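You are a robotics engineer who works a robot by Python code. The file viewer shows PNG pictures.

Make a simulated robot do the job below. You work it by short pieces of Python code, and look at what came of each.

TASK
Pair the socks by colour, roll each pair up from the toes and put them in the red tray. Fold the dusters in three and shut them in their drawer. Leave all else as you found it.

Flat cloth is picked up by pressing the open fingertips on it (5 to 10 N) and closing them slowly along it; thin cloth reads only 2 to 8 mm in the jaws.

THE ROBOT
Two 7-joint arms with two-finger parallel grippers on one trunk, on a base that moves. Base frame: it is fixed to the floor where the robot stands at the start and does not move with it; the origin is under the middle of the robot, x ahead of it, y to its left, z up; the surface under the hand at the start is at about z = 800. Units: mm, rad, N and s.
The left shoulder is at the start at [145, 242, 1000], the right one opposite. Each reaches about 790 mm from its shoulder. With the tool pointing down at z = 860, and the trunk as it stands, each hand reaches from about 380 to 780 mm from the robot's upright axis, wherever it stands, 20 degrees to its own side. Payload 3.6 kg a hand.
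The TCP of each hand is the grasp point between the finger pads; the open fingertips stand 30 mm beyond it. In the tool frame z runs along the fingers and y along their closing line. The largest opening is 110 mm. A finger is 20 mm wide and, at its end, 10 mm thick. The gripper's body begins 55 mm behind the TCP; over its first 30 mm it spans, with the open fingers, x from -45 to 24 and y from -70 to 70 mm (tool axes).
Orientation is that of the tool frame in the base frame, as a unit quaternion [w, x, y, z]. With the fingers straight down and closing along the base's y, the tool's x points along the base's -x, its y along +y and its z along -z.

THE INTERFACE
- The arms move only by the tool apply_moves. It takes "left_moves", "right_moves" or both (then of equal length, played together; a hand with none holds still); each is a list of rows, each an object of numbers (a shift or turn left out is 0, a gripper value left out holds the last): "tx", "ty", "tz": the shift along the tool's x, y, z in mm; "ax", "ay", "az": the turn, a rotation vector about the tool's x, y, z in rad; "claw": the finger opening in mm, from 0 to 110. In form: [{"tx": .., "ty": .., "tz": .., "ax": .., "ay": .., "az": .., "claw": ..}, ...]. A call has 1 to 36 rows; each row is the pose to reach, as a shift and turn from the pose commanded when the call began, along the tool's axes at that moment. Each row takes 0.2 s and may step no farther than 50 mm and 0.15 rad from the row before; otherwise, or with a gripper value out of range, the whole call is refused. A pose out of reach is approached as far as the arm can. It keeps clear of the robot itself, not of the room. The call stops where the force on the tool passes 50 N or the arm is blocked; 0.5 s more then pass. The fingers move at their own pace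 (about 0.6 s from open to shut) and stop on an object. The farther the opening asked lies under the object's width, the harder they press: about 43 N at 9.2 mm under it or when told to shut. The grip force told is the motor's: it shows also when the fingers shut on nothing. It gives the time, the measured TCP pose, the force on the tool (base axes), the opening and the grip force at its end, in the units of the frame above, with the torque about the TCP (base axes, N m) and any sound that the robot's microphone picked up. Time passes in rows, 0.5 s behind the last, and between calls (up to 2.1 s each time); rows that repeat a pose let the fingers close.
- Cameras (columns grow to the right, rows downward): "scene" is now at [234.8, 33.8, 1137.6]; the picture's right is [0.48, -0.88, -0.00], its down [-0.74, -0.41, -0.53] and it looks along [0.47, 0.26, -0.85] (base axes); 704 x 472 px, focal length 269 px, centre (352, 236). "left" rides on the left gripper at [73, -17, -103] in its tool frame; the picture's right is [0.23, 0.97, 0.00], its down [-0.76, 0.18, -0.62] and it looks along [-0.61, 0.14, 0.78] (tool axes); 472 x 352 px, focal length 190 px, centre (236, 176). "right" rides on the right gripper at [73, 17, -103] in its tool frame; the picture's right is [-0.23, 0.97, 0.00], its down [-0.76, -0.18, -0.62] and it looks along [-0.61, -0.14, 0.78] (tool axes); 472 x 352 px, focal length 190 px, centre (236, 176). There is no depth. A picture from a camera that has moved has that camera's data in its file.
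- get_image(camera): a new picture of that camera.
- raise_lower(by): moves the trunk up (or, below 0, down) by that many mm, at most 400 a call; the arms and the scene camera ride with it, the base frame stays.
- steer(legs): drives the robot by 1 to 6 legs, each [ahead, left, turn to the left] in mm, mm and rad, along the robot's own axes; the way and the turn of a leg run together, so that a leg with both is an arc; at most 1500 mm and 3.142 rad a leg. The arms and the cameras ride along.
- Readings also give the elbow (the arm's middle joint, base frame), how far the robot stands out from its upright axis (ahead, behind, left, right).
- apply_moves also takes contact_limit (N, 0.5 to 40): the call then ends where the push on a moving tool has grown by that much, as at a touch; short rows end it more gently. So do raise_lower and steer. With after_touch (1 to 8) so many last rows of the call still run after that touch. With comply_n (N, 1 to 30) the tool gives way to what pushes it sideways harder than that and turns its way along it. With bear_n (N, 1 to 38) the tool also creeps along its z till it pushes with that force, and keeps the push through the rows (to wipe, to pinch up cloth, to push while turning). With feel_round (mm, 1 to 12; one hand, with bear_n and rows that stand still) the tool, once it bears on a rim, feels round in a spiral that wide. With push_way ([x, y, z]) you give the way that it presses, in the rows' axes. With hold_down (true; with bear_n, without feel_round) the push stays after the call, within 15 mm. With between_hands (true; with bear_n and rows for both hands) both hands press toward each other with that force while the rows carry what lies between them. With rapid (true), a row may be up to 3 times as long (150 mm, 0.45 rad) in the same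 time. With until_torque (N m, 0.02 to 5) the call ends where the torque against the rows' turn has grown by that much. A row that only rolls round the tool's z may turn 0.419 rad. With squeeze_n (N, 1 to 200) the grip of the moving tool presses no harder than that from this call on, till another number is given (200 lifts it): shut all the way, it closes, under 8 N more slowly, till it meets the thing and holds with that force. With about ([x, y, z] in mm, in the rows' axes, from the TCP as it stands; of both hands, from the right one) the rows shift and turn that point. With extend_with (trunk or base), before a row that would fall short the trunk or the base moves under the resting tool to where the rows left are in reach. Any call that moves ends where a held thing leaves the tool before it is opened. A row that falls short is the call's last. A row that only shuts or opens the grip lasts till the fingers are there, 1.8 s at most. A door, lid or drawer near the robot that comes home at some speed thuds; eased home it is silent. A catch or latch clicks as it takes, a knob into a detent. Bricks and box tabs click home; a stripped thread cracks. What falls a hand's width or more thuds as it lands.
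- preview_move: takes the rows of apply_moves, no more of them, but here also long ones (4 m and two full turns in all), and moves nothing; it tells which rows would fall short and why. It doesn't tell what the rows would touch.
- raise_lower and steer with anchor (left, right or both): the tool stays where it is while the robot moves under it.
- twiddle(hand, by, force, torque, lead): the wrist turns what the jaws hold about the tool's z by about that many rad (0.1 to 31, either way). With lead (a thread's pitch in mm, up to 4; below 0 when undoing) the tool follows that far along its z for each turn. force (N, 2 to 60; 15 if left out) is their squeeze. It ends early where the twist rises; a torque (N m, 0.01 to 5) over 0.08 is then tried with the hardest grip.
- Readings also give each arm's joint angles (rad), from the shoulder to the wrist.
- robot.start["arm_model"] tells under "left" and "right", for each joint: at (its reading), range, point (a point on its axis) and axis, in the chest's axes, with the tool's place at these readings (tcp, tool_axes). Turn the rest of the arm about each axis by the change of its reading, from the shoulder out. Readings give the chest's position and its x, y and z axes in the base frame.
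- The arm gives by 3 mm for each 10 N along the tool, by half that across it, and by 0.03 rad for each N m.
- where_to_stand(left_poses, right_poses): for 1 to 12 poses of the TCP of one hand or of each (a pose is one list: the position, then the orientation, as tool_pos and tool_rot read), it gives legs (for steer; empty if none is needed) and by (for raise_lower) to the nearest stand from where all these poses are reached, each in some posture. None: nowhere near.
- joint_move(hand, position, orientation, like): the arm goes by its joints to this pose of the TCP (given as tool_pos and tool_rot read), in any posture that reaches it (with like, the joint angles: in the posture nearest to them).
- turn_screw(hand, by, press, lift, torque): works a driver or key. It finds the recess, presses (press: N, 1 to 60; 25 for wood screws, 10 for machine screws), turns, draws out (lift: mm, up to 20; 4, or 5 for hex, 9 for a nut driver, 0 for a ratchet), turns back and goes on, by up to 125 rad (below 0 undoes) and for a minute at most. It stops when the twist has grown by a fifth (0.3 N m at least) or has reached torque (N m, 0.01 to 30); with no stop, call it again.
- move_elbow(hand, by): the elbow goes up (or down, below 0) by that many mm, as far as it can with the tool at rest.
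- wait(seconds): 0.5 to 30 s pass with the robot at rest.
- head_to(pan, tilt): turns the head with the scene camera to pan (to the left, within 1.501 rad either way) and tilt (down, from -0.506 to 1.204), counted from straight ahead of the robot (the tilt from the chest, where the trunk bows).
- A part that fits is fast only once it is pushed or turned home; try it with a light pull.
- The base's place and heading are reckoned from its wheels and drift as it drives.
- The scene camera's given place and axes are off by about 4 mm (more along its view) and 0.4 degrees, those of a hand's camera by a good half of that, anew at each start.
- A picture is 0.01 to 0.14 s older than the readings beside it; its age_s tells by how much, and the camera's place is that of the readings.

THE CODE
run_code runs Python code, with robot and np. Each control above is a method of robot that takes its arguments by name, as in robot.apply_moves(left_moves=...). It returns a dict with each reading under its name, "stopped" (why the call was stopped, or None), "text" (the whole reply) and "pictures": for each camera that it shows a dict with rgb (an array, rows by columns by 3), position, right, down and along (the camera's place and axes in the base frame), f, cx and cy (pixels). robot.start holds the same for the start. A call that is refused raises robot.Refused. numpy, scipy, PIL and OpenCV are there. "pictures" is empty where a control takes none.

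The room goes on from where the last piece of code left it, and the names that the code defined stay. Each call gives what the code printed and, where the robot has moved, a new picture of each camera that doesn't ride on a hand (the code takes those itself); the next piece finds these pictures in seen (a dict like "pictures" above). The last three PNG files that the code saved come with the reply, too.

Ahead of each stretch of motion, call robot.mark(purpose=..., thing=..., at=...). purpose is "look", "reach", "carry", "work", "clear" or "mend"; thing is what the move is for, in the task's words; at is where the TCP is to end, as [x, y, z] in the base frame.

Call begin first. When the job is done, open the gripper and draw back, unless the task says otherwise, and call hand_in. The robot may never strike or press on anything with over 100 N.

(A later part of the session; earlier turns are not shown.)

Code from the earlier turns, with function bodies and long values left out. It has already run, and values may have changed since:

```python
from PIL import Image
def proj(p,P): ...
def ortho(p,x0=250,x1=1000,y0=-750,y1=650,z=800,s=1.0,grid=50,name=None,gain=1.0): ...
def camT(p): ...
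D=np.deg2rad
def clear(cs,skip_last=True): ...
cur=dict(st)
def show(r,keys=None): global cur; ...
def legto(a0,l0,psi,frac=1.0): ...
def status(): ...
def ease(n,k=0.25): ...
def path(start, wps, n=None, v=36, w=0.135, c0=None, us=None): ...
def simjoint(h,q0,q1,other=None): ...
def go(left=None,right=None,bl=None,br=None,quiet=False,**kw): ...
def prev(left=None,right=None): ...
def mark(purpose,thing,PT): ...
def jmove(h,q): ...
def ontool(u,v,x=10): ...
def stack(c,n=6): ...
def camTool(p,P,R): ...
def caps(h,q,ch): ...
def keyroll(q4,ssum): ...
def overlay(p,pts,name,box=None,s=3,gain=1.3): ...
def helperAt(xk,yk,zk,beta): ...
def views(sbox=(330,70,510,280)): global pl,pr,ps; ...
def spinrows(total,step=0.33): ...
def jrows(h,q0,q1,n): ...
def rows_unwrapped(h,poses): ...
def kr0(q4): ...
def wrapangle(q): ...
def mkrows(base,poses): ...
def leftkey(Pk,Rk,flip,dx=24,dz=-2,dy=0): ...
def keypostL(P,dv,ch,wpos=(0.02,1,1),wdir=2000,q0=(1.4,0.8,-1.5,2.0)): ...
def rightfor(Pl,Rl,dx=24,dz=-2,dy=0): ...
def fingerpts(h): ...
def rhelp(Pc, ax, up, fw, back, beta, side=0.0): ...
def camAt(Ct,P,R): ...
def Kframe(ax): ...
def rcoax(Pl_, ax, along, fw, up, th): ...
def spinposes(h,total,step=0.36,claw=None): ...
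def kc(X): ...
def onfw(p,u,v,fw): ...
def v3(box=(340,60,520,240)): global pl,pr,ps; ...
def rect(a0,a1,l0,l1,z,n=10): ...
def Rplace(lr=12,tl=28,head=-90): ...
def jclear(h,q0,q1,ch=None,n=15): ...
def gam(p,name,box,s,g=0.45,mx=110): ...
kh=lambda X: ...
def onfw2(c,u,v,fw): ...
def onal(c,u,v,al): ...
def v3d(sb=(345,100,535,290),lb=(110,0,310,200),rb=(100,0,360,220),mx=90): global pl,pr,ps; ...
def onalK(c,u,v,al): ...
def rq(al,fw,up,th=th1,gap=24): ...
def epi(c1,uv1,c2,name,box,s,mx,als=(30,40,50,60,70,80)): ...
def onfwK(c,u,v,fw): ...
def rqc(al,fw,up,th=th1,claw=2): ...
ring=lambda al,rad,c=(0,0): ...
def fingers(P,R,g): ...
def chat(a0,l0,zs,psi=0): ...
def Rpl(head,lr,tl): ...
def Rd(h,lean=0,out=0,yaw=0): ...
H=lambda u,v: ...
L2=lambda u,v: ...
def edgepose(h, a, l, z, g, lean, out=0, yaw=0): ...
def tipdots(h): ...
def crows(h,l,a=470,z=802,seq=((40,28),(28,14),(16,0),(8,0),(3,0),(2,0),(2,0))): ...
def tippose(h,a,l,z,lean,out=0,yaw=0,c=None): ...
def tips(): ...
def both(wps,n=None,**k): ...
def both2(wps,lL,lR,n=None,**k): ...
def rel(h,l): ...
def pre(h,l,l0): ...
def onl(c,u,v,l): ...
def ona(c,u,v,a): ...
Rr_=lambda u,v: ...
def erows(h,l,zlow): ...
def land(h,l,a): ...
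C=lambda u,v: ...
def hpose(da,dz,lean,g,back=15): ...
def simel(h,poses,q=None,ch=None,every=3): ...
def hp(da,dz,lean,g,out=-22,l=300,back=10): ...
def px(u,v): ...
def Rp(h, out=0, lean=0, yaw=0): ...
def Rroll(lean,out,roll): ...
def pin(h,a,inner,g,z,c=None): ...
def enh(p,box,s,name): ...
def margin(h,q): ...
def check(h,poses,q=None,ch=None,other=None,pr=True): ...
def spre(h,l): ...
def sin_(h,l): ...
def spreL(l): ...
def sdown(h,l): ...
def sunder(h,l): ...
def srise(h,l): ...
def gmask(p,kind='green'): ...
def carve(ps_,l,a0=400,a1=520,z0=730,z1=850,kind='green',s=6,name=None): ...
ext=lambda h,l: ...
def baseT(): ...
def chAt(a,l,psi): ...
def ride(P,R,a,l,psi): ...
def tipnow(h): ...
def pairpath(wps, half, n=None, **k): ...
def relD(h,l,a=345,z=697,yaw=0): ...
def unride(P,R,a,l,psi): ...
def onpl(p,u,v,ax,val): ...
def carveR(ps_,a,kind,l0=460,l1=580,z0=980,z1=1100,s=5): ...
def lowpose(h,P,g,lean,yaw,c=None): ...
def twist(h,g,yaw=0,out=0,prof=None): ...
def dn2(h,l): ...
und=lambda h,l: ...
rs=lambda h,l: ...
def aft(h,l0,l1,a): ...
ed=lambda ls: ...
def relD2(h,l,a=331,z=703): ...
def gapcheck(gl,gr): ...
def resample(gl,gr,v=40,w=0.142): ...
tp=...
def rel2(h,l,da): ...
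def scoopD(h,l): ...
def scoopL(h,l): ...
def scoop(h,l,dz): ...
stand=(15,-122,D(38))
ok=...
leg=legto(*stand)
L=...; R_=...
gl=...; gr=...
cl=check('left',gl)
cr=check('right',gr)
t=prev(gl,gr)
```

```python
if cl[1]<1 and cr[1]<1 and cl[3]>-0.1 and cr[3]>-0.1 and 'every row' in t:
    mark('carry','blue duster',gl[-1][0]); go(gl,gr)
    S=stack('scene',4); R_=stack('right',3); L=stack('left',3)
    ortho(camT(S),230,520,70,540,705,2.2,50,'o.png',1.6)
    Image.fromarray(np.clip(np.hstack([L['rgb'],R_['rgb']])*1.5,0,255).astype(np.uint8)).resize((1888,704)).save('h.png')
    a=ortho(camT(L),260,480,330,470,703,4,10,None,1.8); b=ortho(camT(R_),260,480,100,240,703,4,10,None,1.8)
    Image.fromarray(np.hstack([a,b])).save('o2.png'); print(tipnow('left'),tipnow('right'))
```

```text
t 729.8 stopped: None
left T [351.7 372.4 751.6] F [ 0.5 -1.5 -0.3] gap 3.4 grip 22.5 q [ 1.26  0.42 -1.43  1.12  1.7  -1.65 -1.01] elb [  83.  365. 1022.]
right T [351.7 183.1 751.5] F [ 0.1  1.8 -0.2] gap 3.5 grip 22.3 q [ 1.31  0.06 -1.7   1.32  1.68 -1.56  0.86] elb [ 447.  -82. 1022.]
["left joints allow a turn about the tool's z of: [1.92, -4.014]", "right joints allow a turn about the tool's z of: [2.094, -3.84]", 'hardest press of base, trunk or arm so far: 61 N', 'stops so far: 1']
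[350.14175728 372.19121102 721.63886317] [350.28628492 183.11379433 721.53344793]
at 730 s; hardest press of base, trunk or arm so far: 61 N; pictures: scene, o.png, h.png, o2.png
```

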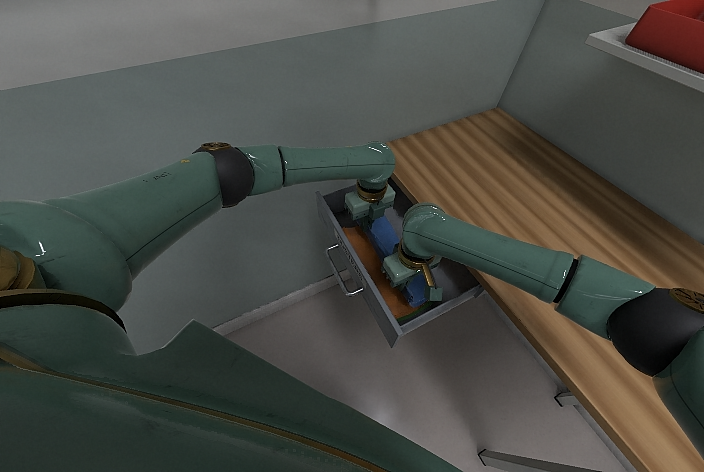

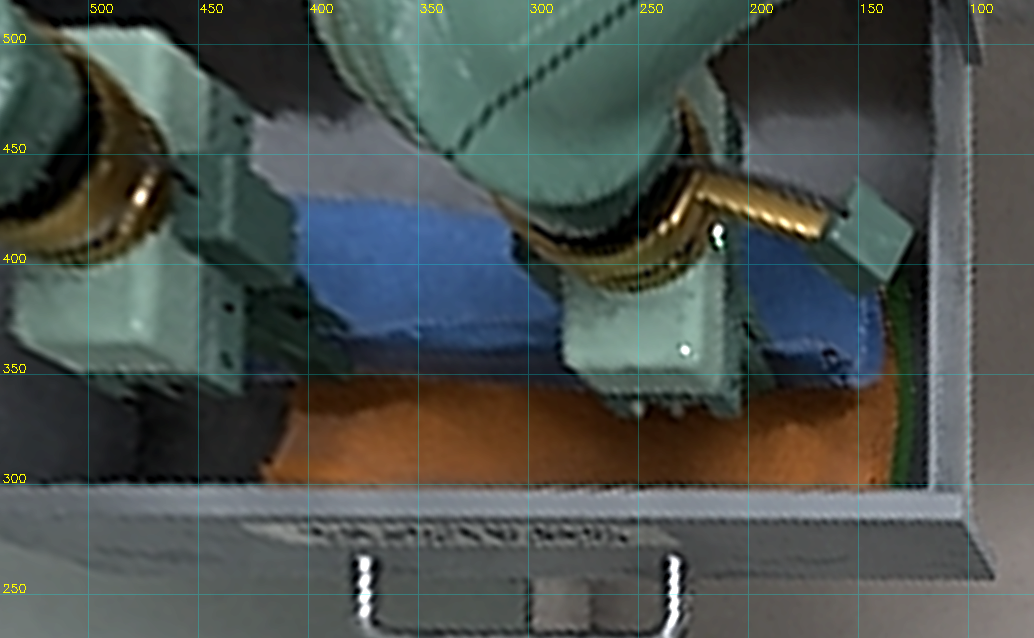

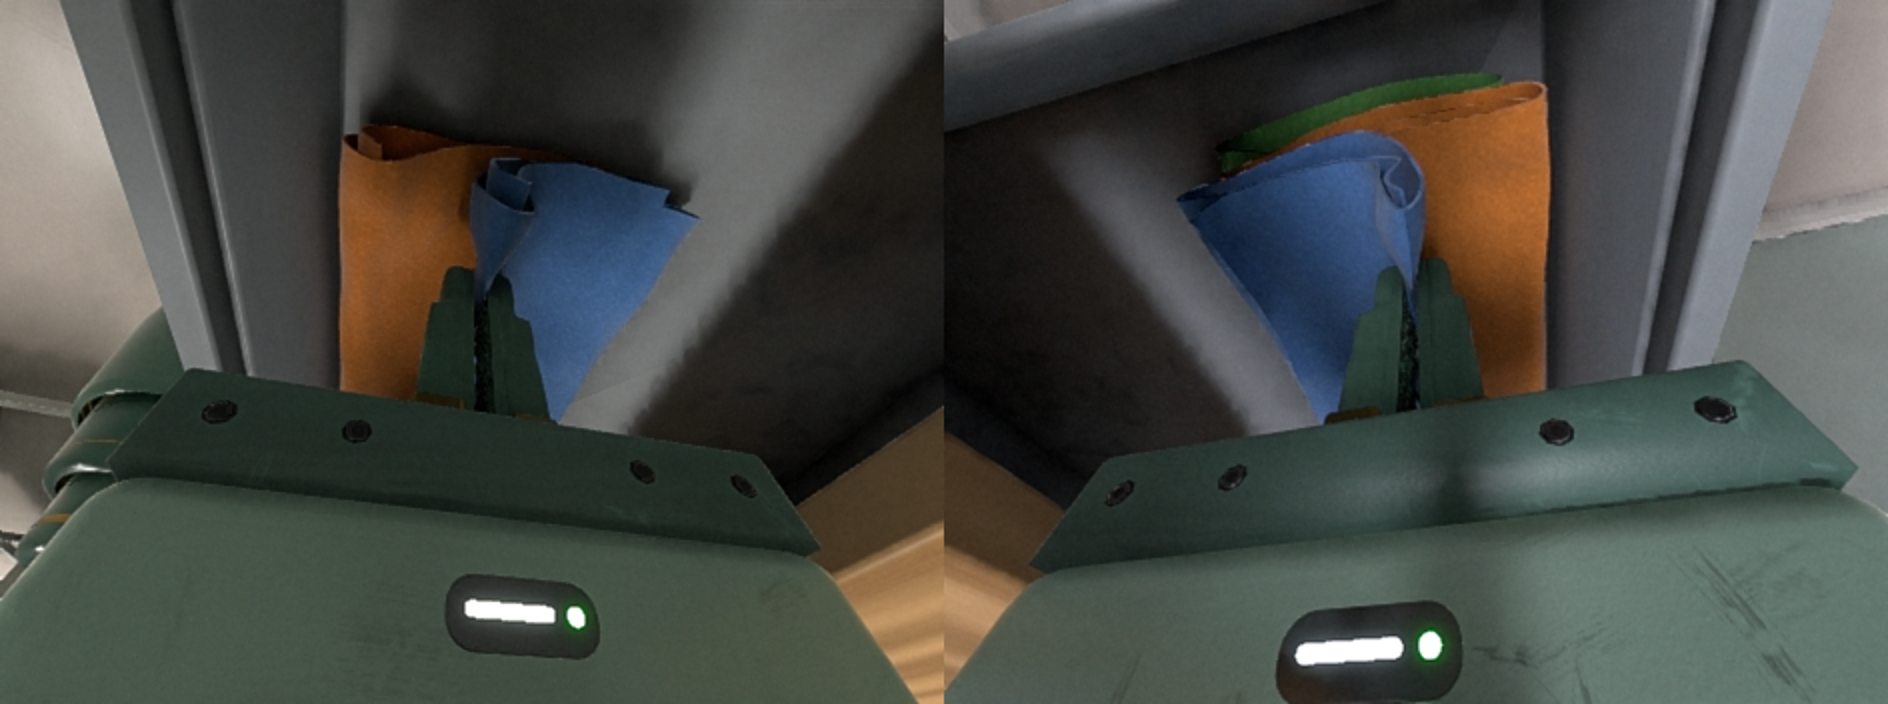

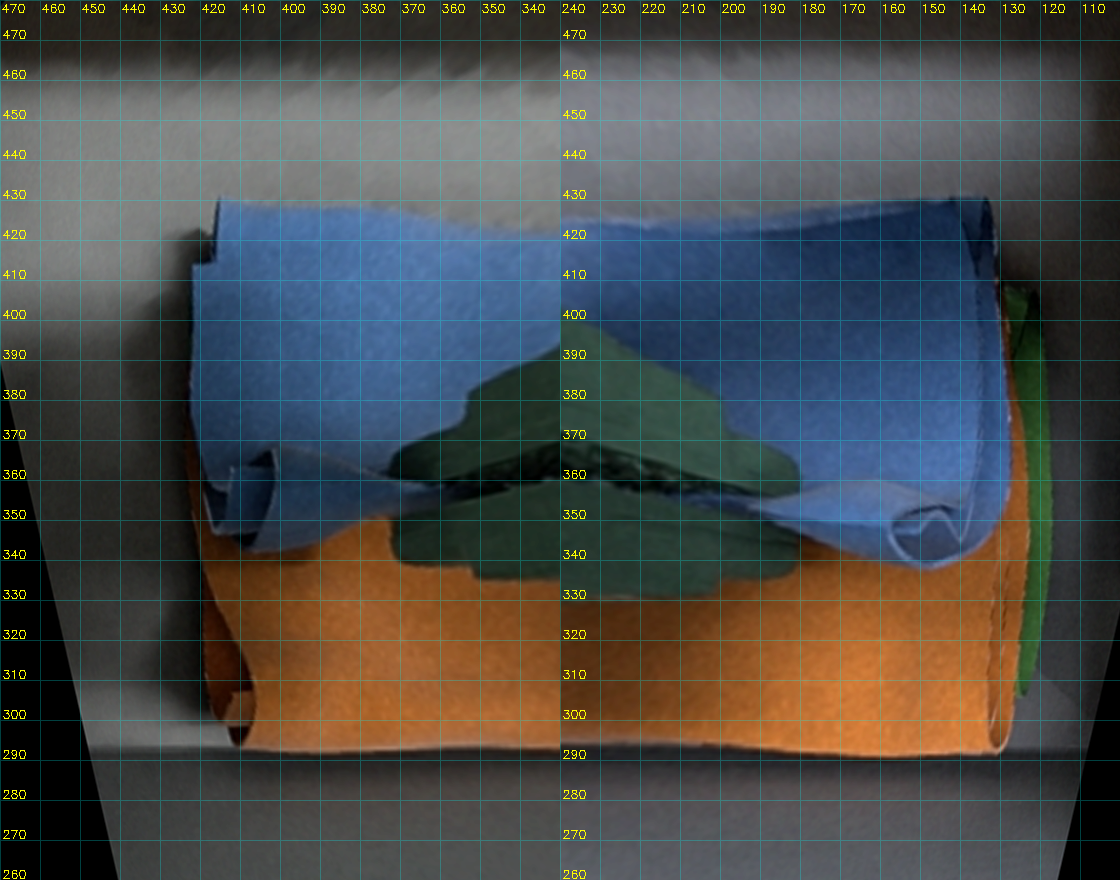

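```python
gl=relD2('left',373,337,710); gr=relD2('right',183,337,710)
gl=[(P,R,0 if c is None else c) for P,R,c in gl]; gr=[(P,R,0 if c is None else c) for P,R,c in gr]
cl=check('left',gl); cr=check('right',gr); t=prev(gl,gr); gc=gapcheck(gl,gr)
if cl[1]<1 and cr[1]<1 and cl[3]>-0.1 and cr[3]>-0.1 and 'every row' in t:
    mark('carry','blue duster',gl[1][0]); go(gl[:2],gr[:2])
    mark('clear','blue duster',gl[-1][0]); go(gl[2:],gr[2:],squeeze_n=200)
    S=stack('scene',4); R_=stack('right',4); L=stack('left',4)
    Image.fromarray(np.clip(np.hstack([L['rgb'],R_['rgb']])*1.5,0,255).astype(np.uint8)).resize((1888,704)).save('h.png')
    a=ortho(camT(L),260,480,260,470,703,3,10,None,1.8); b=ortho(camT(R_),260,480,90,300,703,3,10,None,1.8)
    Image.fromarray(np.hstack([a,b])).save('o2.png'); status()
```

```text
chk left 11 err 0.0 jmargin (0.89, 2) q2min 0.48 swivel (-11, -9, -11) {'table': 55, 'towel': 5, 'drawer': 13, 'handle': 52, 'dsideL': 71} [ 1.43  0.62 -1.35  1.51  1.8  -1.71 -0.83]
chk right 11 err 0.0 jmargin (0.4, 2) q2min -0.0 swivel (-7, 2, 2) {'table': 55, 'drawer': 13, 'handle': 68, 'dsideR': 54} [ 1.65  0.08 -1.71  1.59  1.92 -1.85  1.21]
preview: every row is in reach
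armgap 70 max turn 0.068
t 730.7 stopped: None
left T [335.7 373.1 739.6] F [ 0.1 -2.4 -0.1] gap 3.4 grip 22.4 q [ 1.21  0.54 -1.44  1.3   1.58 -1.47 -1.02] elb [  46.  380. 1016.]
right T [335.8 182.9 739.5] F [ 0.3  2.9 -0.8] gap 3.5 grip 22.3 q [ 1.31  0.01 -1.77  1.35  1.58 -1.57  1.  ] elb [ 435.  -70. 1020.]
["left joints allow a turn about the tool's z of: [1.92, -4.014]", "right joints allow a turn about the tool's z of: [1.92, -4.014]", 'hardest press of base, trunk or arm so far: 61 N', 'stops so far: 1']
t 733.1 stopped: None
left T [364.8 373.2 891.8] F [ 0.2 -0.2 -0.1] gap 29.9 grip 0.2 q [ 1.44  0.62 -1.36  1.52  1.8  -1.7  -0.83] elb [  44.  408. 1082.]
right T [364.7 183.7 892.2] F [-0.3  1.  -0.6] gap 30.4 grip 0.3 q [ 1.66  0.07 -1.71  1.58  1.93 -1.85  1.21] elb [ 471.  -66. 1125.]
["left joints allow a turn about the tool's z of: [2.094, -3.84]", "right joints allow a turn about the tool's z of: [2.443, -4.538]", 'hardest press of base, trunk or arm so far: 61 N', 'stops so far: 1']
left swivel -11 {'shelf': 341, 'tray': 364, 'brL': 437, 'brR': 649, 'wallL': 126, 'wallB': 561, 'table': 166, 'towel': 5, 'rail': 84, 'drawer': 118, 'handle': 178, 'dsideR': 265, 'dsideL': 150}
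right swivel 3 {'shelf': 216, 'tray': 226, 'brL': 443, 'brR': 333, 'wallL': 356, 'wallB': 460, 'table': 166, 'towel': 236, 'rail': 266, 'drawer': 117, 'handle': 184, 'dsideR': 110, 'dsideL': 320}
gap 68 base [  15. -116.    0.] 0.65
at 733 s; hardest press of base, trunk or arm so far: 61 N; pictures: scene, h.png, o2.png
```

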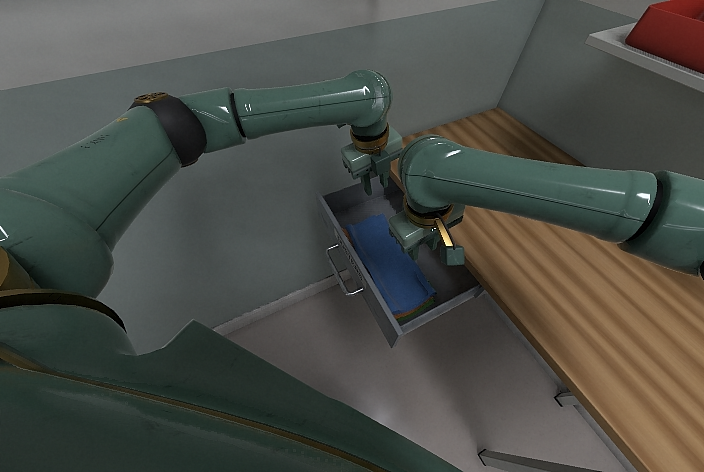

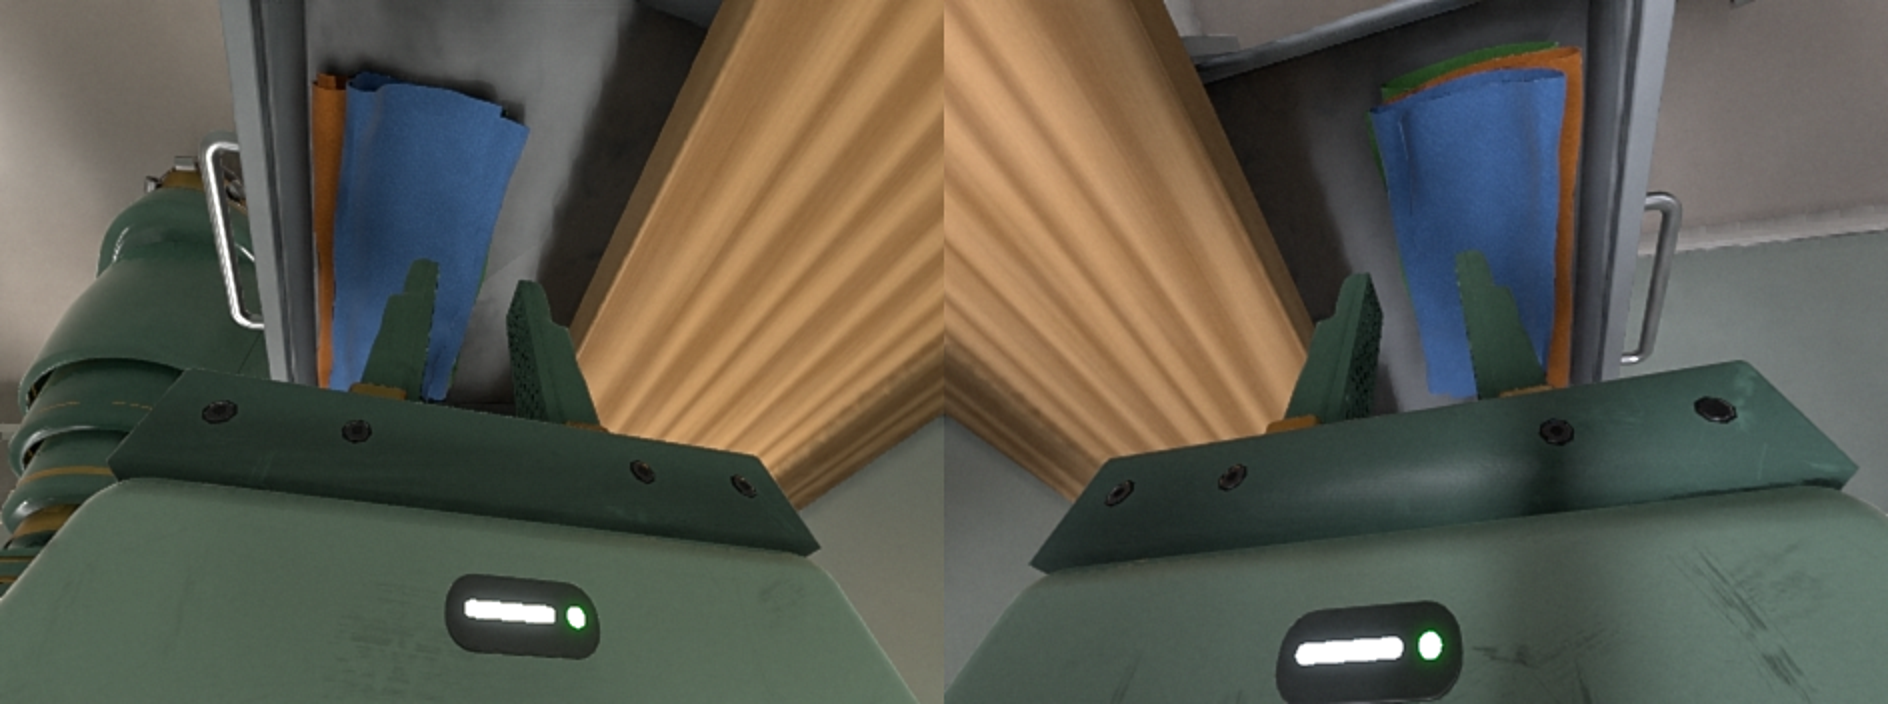

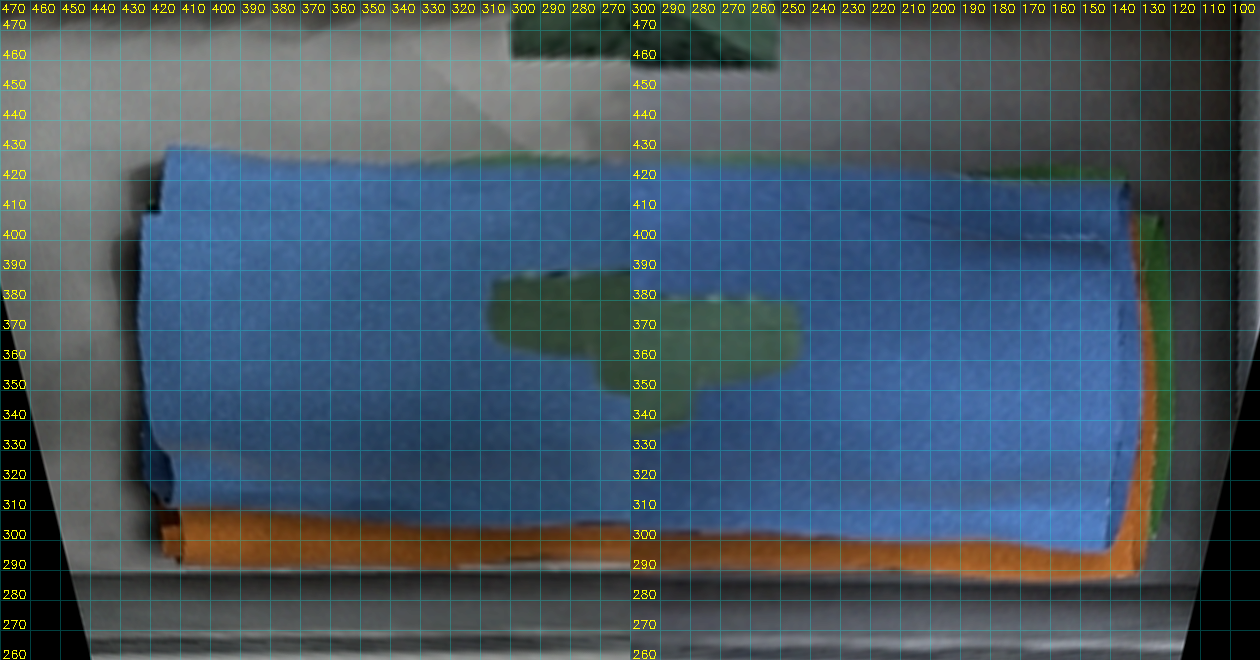

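```python
def pf(a,l,z,lean,g=10,out=0,yaw=0):
    R=Rd('left',lean,out,yaw); yu=R[:,1]*np.sign(R[0,1]); return np.array([a,l,z],float)-yu*(g/2+10)-30*R[:,2],R,g
# measure the drawer front from the present pictures
S=stack('scene',4)
overlay(S,[(264,l,775) for l in (97,200,307,420,518)]+[(279,l,775) for l in (97,518)]+[(264,97,662),(231,240,703),(231,370,703)],'z.png',(290,170,440,360),5,1.6)
L=stack('left',4)
ortho(camT(L),220,330,200,520,775,4,10,'o.png',1.6)
W=[pf(318,360,848,11,22),pf(258,342,815,13,14),pf(246,333,780,14),pf(252,330,757,15)]
gl=path(tp('left'),W,c0=30,v=30)
P1=[pf(a,330,757-2*(a-264)/190,15+15*(a-264)/190) for a in np.linspace(264,454,9)]
q=simel('left',gl+P1,every=2)
```

```text
0 [356. 372. 891.] elb [  35.  411. 1081.] wr [ 321.  371. 1078.] err 0.0 0.0 [ 1.43  0.65 -1.36  1.57  1.79 -1.69 -0.82] {'towel': 5, 'rail': 84}
2 [313. 365. 881.] elb [  -6.  421. 1077.] wr [ 277.  364. 1067.] err 0.0 0.0 [ 1.38  0.78 -1.37  1.75  1.76 -1.66 -0.77] {'towel': -5, 'rail': 83, 'drawer': 79}
4 [266. 353. 863.] elb [ -52.  425. 1072.] wr [ 227.  353. 1049.] err 0.0 0.0 [ 1.31  0.92 -1.37  1.94  1.67 -1.59 -0.74] {'towel': -9, 'rail': 86, 'drawer': 54}
6 [231. 340. 834.] elb [ -87.  422. 1062.] wr [ 188.  340. 1019.] err 0.0 0.0 [ 1.2   1.01 -1.38  2.05  1.52 -1.48 -0.74] {'towel': -6, 'drawer': 34}
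8 [226. 331. 791.] elb [ -90.  415. 1042.] wr [178. 331. 975.] err 0.0 0.0 [ 1.09  0.99 -1.41  2.02  1.36 -1.35 -0.76] {'towel': 1, 'drawer': 18, 'handle': 48}
10 [242. 330. 782.] elb [ -77.  412. 1034.] wr [192. 330. 966.] err 0.0 0.0 [ 1.09  0.94 -1.41  1.96  1.35 -1.34 -0.77] {'towel': 4, 'drawer': 3, 'handle': 39}
12 [288. 330. 780.] elb [ -46.  406. 1022.] wr [226. 330. 960.] err 0.0 0.0 [ 1.1   0.83 -1.39  1.85  1.31 -1.29 -0.81] {'towel': 10, 'drawer': -4, 'handle': 44}
14 [334. 330. 778.] elb [ -15.  397. 1011.] wr [261. 330. 953.] err 0.0 0.0 [ 1.11  0.73 -1.36  1.72  1.27 -1.23 -0.85] {'towel': 19, 'drawer': 30, 'handle': 76}
16 [380. 330. 776.] elb [  17.  384. 1003.] wr [296. 330. 946.] err 0.0 0.0 [ 1.12  0.61 -1.34  1.57  1.23 -1.16 -0.92] {'table': 81, 'towel': 32, 'drawer': 25}
18 [426. 330. 773.] elb [ 50. 367. 996.] wr [331. 330. 938.] err 0.0 0.0 [ 1.13  0.49 -1.33  1.39  1.2  -1.06 -1.01] {'table': 53, 'towel': 50, 'drawer': 45}
at 733 s; hardest press of base, trunk or arm so far: 61 N; pictures: z.png, o.png
```

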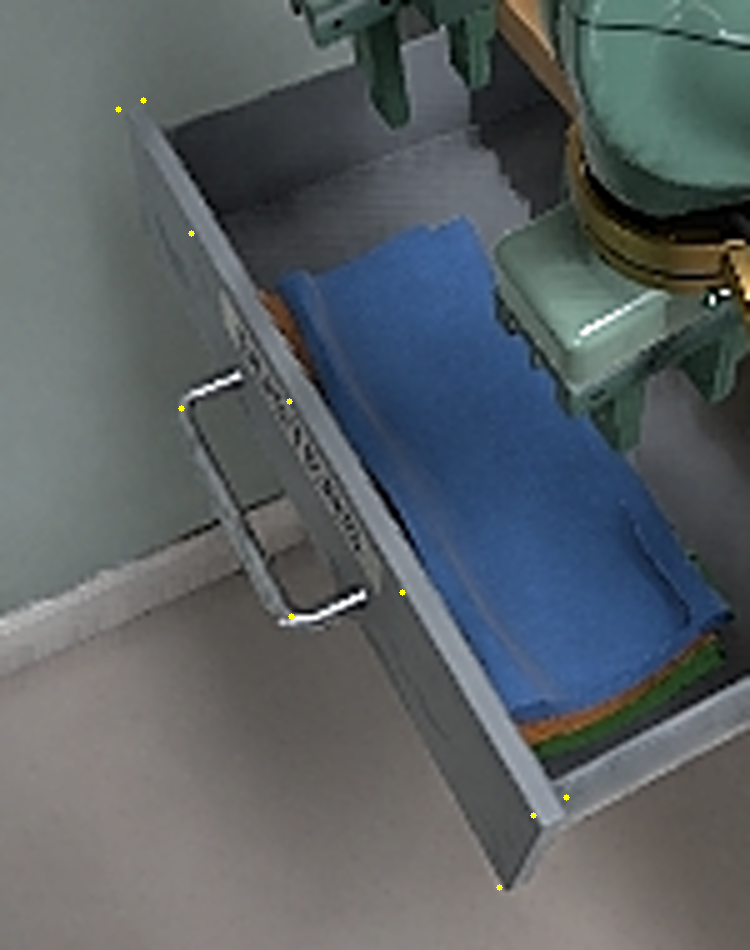

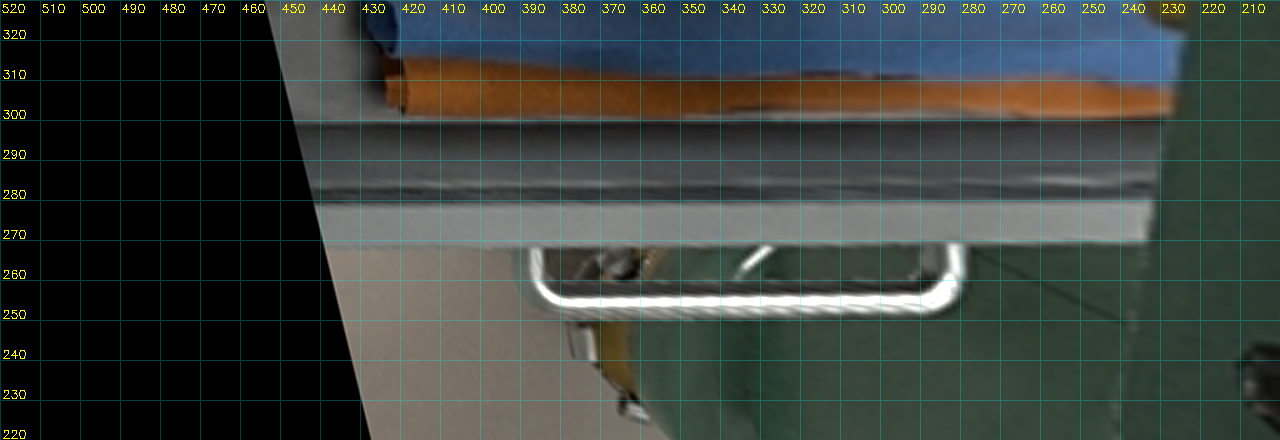

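```python
W=[pf(318,360,846,11,22),pf(262,340,815,13,14),pf(250,328,782,14),pf(256,322,755,15)]
gl=path(tp('left'),W,c0=30,v=30); n1=len(gl)
gr=path(tp('right'),[tippose('right',395,120,885,11,0,6,c=40),tippose('right',440,20,905,12,0,18,c=50)],c0=30,n=n1)
aa=[264,274,289,309,332,356,379,400,418,432,442,448]
P1=[pf(a,322,754-2*(a-264)/190,15+15*(a-264)/190) for a in aa]
cl=check('left',gl+P1); cr=check('right',gr); t=prev(gl+P1,gr); gc=gapcheck(gl+P1,gr+[gr[-1]]*len(P1)); print(n1)
st=np.linalg.norm(np.diff(np.array([tp('right')[0]]+[x[0] for x in gr]),axis=0),axis=1).max(); print(st)
if cl[1]<1 and cr[1]<1 and cl[3]>-0.1 and cr[3]>-0.1 and 'every row' in t and gc[0]>45 and st<48:
    mark('reach','drawer',gl[-1][0]); go(gl,gr)
    L=stack('left',3); overlay(L,[],'a.png',None,2,1.5)
```

```text
chk left 22 err 0.0 jmargin (0.46, 4) q2min 0.5 swivel (-17, -4, -17) {'table': 53, 'towel': -9, 'drawer': -14, 'handle': 35} [ 1.12  0.5  -1.34  1.43  1.19 -1.08 -0.97]
chk right 10 err 0.0 jmargin (0.28, 4) q2min 0.09 swivel (2, 4, 2) {} [ 1.71  0.69 -1.67  2.23  1.89 -1.89  0.92]
preview: every row is in reach
armgap 75 max turn 0.042
10
22.48594971048495
t 736.0 stopped: None
left T [233.5 322.1 780.7] F [ 0.2 -0.4  0. ] gap 9.8 grip 0.1 q [ 1.1   0.96 -1.44  2.    1.33 -1.34 -0.74] elb [ -80.  413. 1036.]
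right T [433.7  17.3 933.4] F [ 0.1  0.6 -0.1] gap 50.4 grip 0.1 q [ 1.72  0.7  -1.68  2.24  1.88 -1.88  0.94] elb [ 540. -245. 1147.]
["left joints allow a turn about the tool's z of: [2.269, -3.84]", "right joints allow a turn about the tool's z of: [2.094, -4.363]", 'hardest press of base, trunk or arm so far: 61 N', 'stops so far: 1']
at 736 s; hardest press of base, trunk or arm so far: 61 N; pictures: scene, a.png
```

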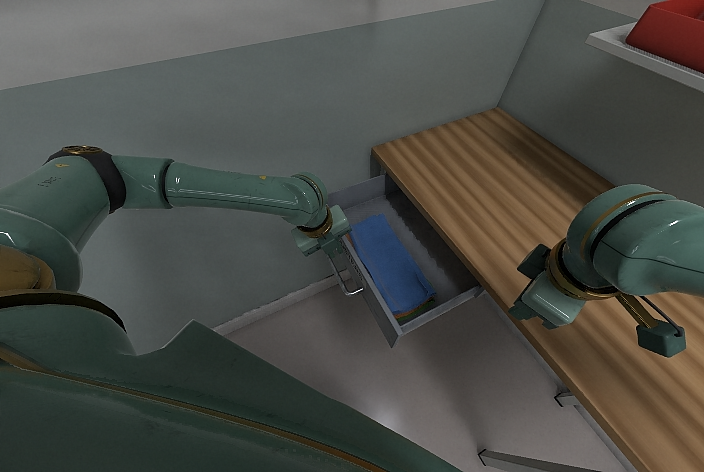

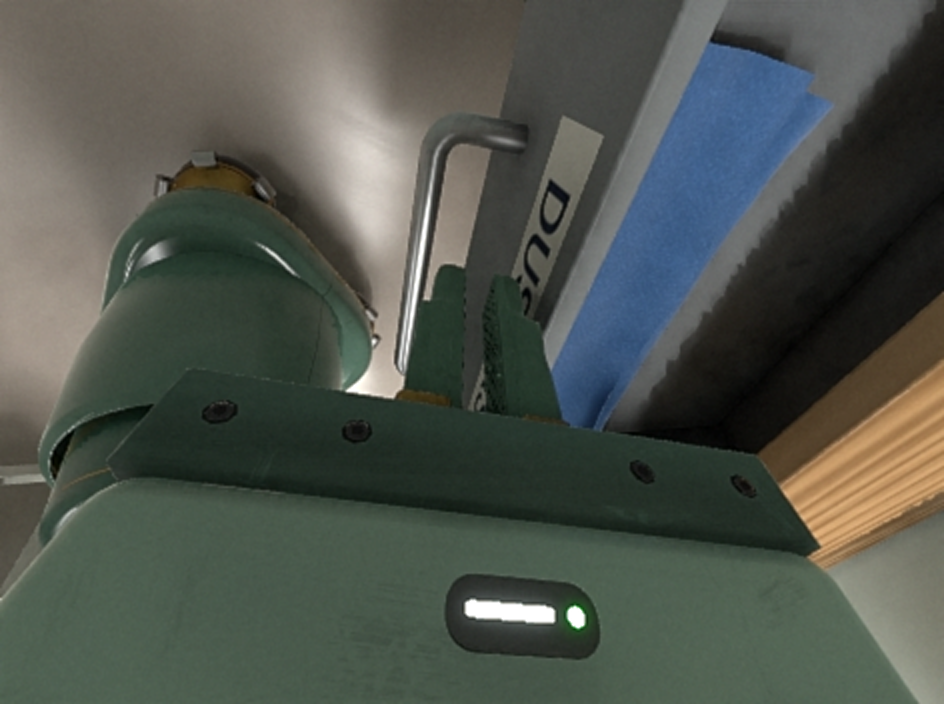

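```python
t=prev(P1)
if 'every row' in t:
    mark('work','drawer',P1[-1][0]); go(P1)
    L=stack('left',3); overlay(L,[],'a.png',None,2,1.5)
```

```text
preview: every row is in reach
t 738.8 stopped: None
left T [419.1 322.1 770.6] F [-2.7 -0.8 -0.9] gap 9.4 grip 0.1 q [ 1.13  0.51 -1.35  1.44  1.18 -1.07 -0.96] elb [ 46. 368. 996.]
right T [433.4  17.5 933.6] F [ 0.3  0.5 -0.3] gap 50.4 grip 0.0 q [ 1.72  0.7  -1.68  2.24  1.88 -1.88  0.94] elb [ 540. -245. 1147.]
["left joints allow a turn about the tool's z of: [2.618, -4.538]", 'hardest press of base, trunk or arm so far: 61 N', 'stops so far: 1']
at 739 s; hardest press of base, trunk or arm so far: 61 N; pictures: scene, a.png
```

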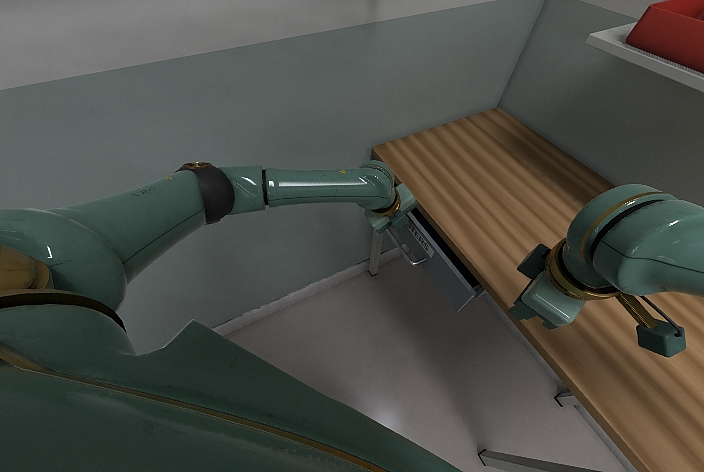

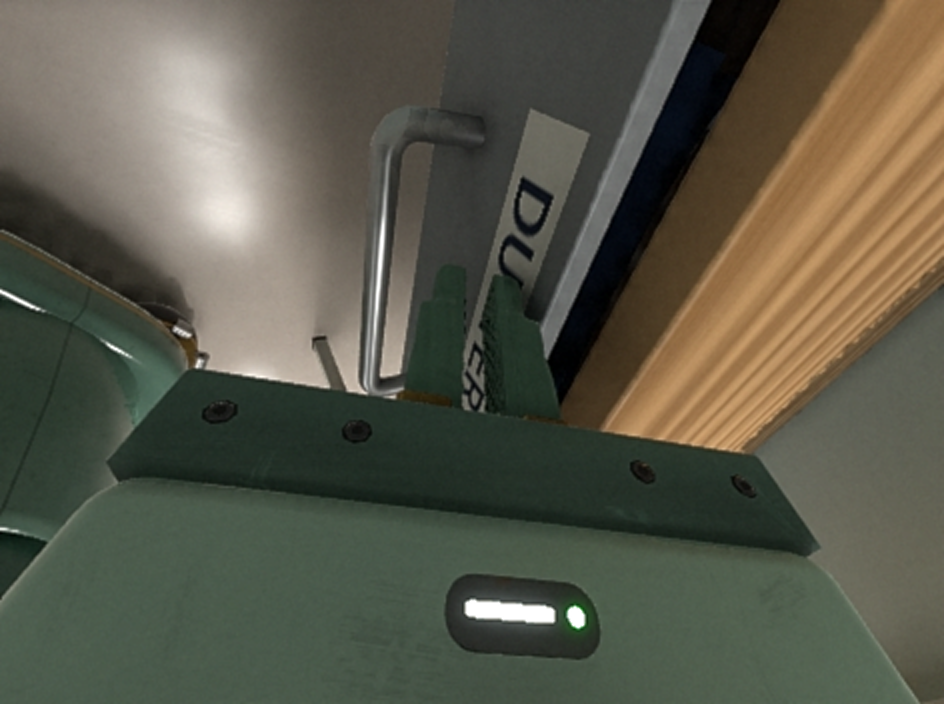

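```python
P2=[pf(a,322,752,30+5*min(1,(a-448)/24)) for a in np.arange(452,489,4.0)]
c=check('left',P2); t=prev(P2)
if 'every row' in t:
    mark('work','drawer',P2[5][0]); go(P2,contact_limit=7)
    P,R=tp('left'); yu=R[:,1]*np.sign(R[0,1]); print('contact point',P+30*R[:,2]+yu*(cur['left_finger_gap']/2+10))
    L=stack('left',3); overlay(L,[],'a.png',None,2,1.5)
```

```text
chk left 10 err 0.0 jmargin (0.81, 2) q2min 0.41 swivel (-19, -17, -19) {'table': 34, 'towel': 50, 'drawer': 39} [ 1.13  0.41 -1.32  1.28  1.13 -0.93 -1.05]
preview: every row is in reach
t 740.9 stopped: stopped in row 8 (left hand): the force on the tool changed by as much as was asked; the commanded pose now lies on the row's line, as far along as the tool got
left T [442.6 322.2 768.5] F [-5.2 -0.7 -0.5] gap 9.3 grip 0.0 q [ 1.11  0.46 -1.32  1.37  1.11 -0.96 -1.01] elb [ 55. 360. 988.]
right T [433.3  17.4 933.6] F [-0.1  0.7 -0.3] gap 50.4 grip 0.0 q [ 1.72  0.7  -1.68  2.24  1.88 -1.88  0.94] elb [ 540. -245. 1147.]
["left joints allow a turn about the tool's z of: [2.967, -4.712]", 'heard: thud', 'hardest press of base, trunk or arm so far: 61 N', 'stops so far: 1', "stopped in row 8 (left hand): the force on the tool changed by as much as was asked; the commanded pose now lies on the row's line, as far along as the tool got"]
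contact point [471.71650705 322.22851035 752.13970136]
at 741 s; hardest press of base, trunk or arm so far: 61 N; pictures: scene, a.png
```

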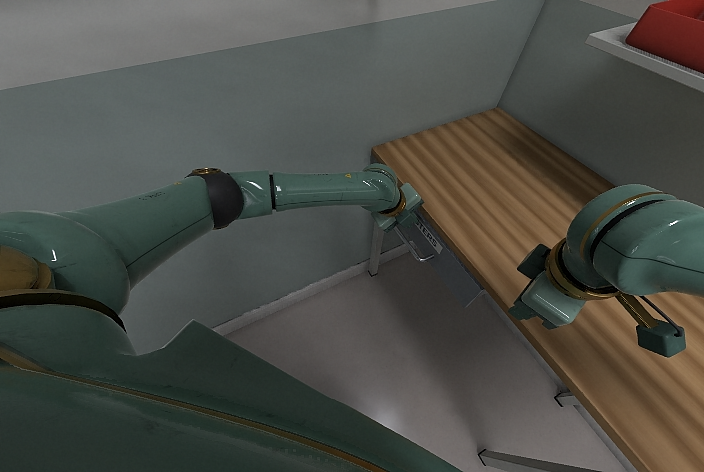

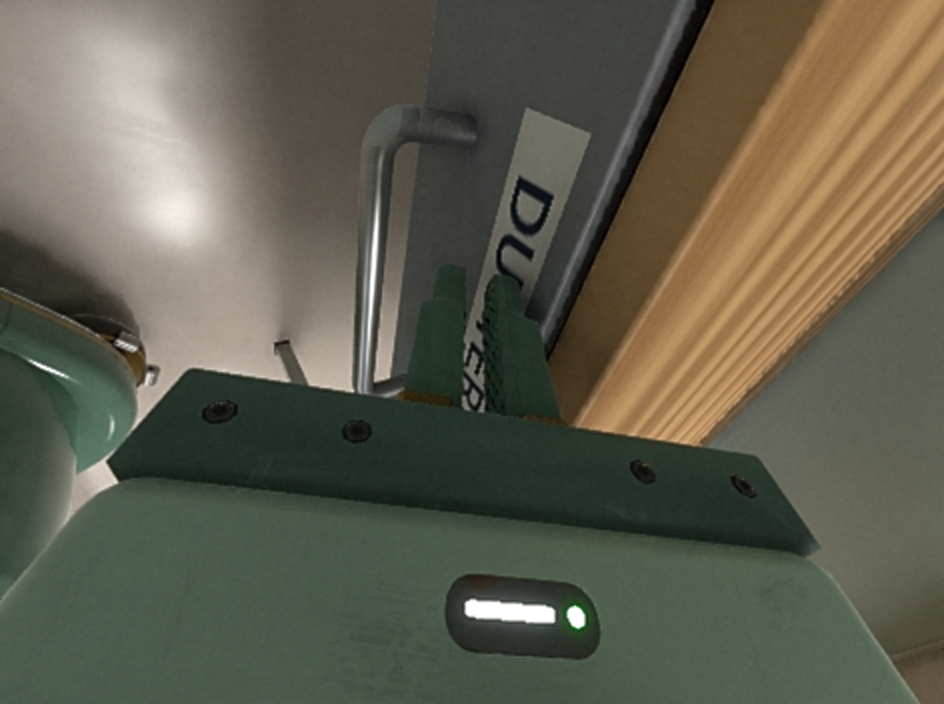

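```python
gl=path(tp('left'),[pf(440,322,765,32,16),pf(385,318,815,24,34),pf(350,305,880,16,50)],c0=10,v=30)
c=check('left',gl); t=prev(gl); gc=gapcheck(gl,[(*tp('right'),50)]*len(gl))
if c[1]<1 and 'every row' in t and gc[0]>45:
    mark('clear','drawer',gl[-1][0]); go(gl)
    S=stack('scene',4); L=stack('left',4); R_=stack('right',4)
    Image.fromarray(np.clip(np.hstack([L['rgb'],R_['rgb']])*1.4,0,255).astype(np.uint8)).resize((1888,704)).save('h.png')
    overlay(S,[(438,240,703),(438,370,703),(473,97,662),(473,97,772),(475.5,97,802),(475.5,97,780)],'z.png',(350,130,530,330),5,1.6)
    print([l for l in cur['text'].split('\n') if 'head' in l])
```

```text
chk left 9 err 0.0 jmargin (0.53, 4) q2min 0.49 swivel (-17, -10, -10) {'table': 51, 'towel': -5, 'drawer': 35} [ 1.38  0.79 -1.37  1.99  1.67 -1.64 -0.56]
preview: every row is in reach
armgap 199 max turn 0.046
t 743.3 stopped: None
left T [307.9 304.7 897.9] F [ 0.5 -0.5 -0.1] gap 50.6 grip 0.1 q [ 1.38  0.8  -1.37  2.    1.65 -1.63 -0.55] elb [ -11.  422. 1075.]
right T [433.7  17.4 933.4] F [-0.2  0.9 -0.2] gap 50.4 grip 0.1 q [ 1.72  0.7  -1.68  2.24  1.88 -1.88  0.94] elb [ 540. -244. 1147.]
["left joints allow a turn about the tool's z of: [2.443, -3.491]", 'hardest press of base, trunk or arm so far: 61 N', 'stops so far: 1']
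['robot x, y, heading: [-21.5, -115.2, 0.34]', 'head pan, tilt: [0.45, 0.949]']
at 743 s; hardest press of base, trunk or arm so far: 61 N; pictures: scene, h.png, z.png
```

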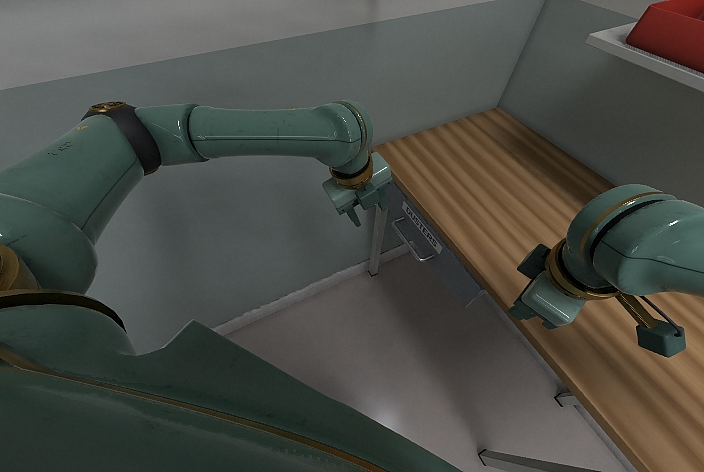

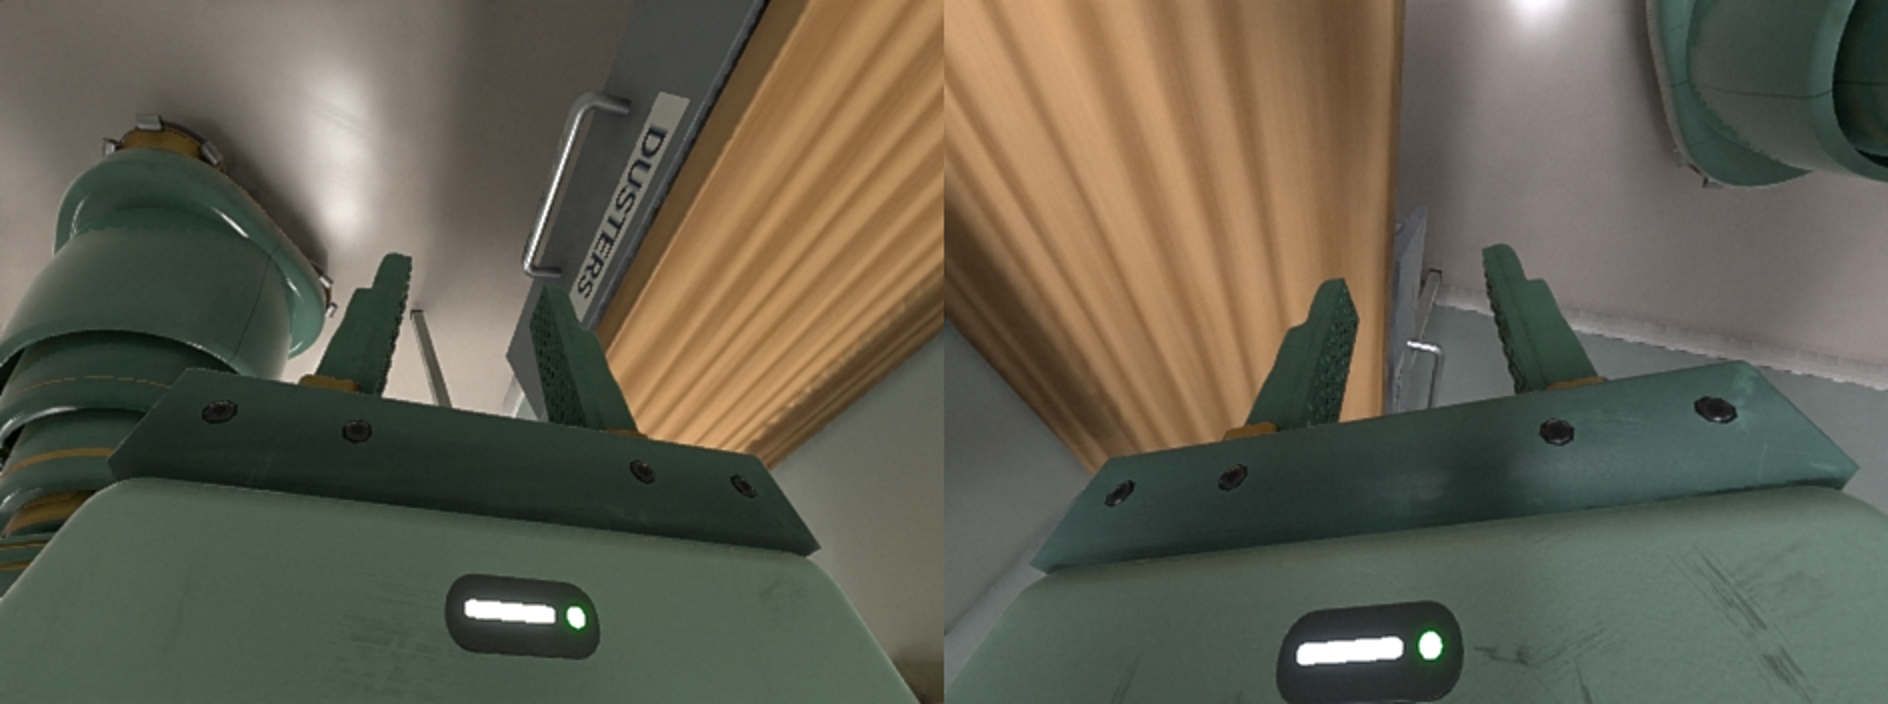

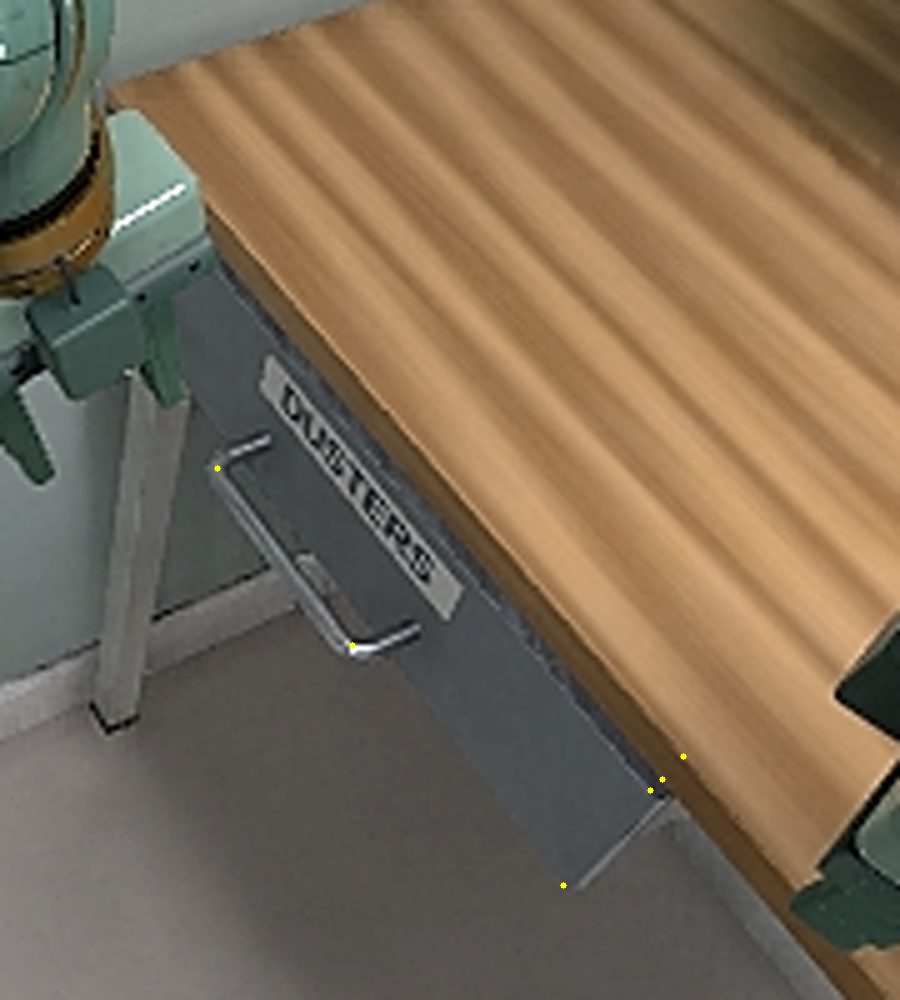

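```python
mark('look','red tray',tp('right')[0])
r=robot.head_to(pan=-0.5,tilt=0.42); show(r)
S=stack('scene',6)
uv,w=proj(camT(S),np.array([[850,-30,1160.]])); u,v=uv[0].astype(int); print(u,v)
overlay(S,[],'z.png',(max(u-110,0),max(v-60,0),min(u+110,704),v+60),6,1.3)
```

```text
t 744.9 stopped: None
left T [308.  304.7 898. ] F [ 0.4 -0.3  0.1] gap 50.6 grip 0.1 q [ 1.38  0.8  -1.37  2.    1.65 -1.63 -0.55] elb [ -11.  422. 1075.]
right T [433.7  17.4 933.4] F [-0.1  1.  -0.2] gap 50.4 grip 0.0 q [ 1.72  0.7  -1.68  2.24  1.88 -1.88  0.94] elb [ 540. -245. 1147.]
['hardest press of base, trunk or arm so far: 61 N', 'stops so far: 1']
385 195
at 745 s; hardest press of base, trunk or arm so far: 61 N; pictures: scene, z.png
```

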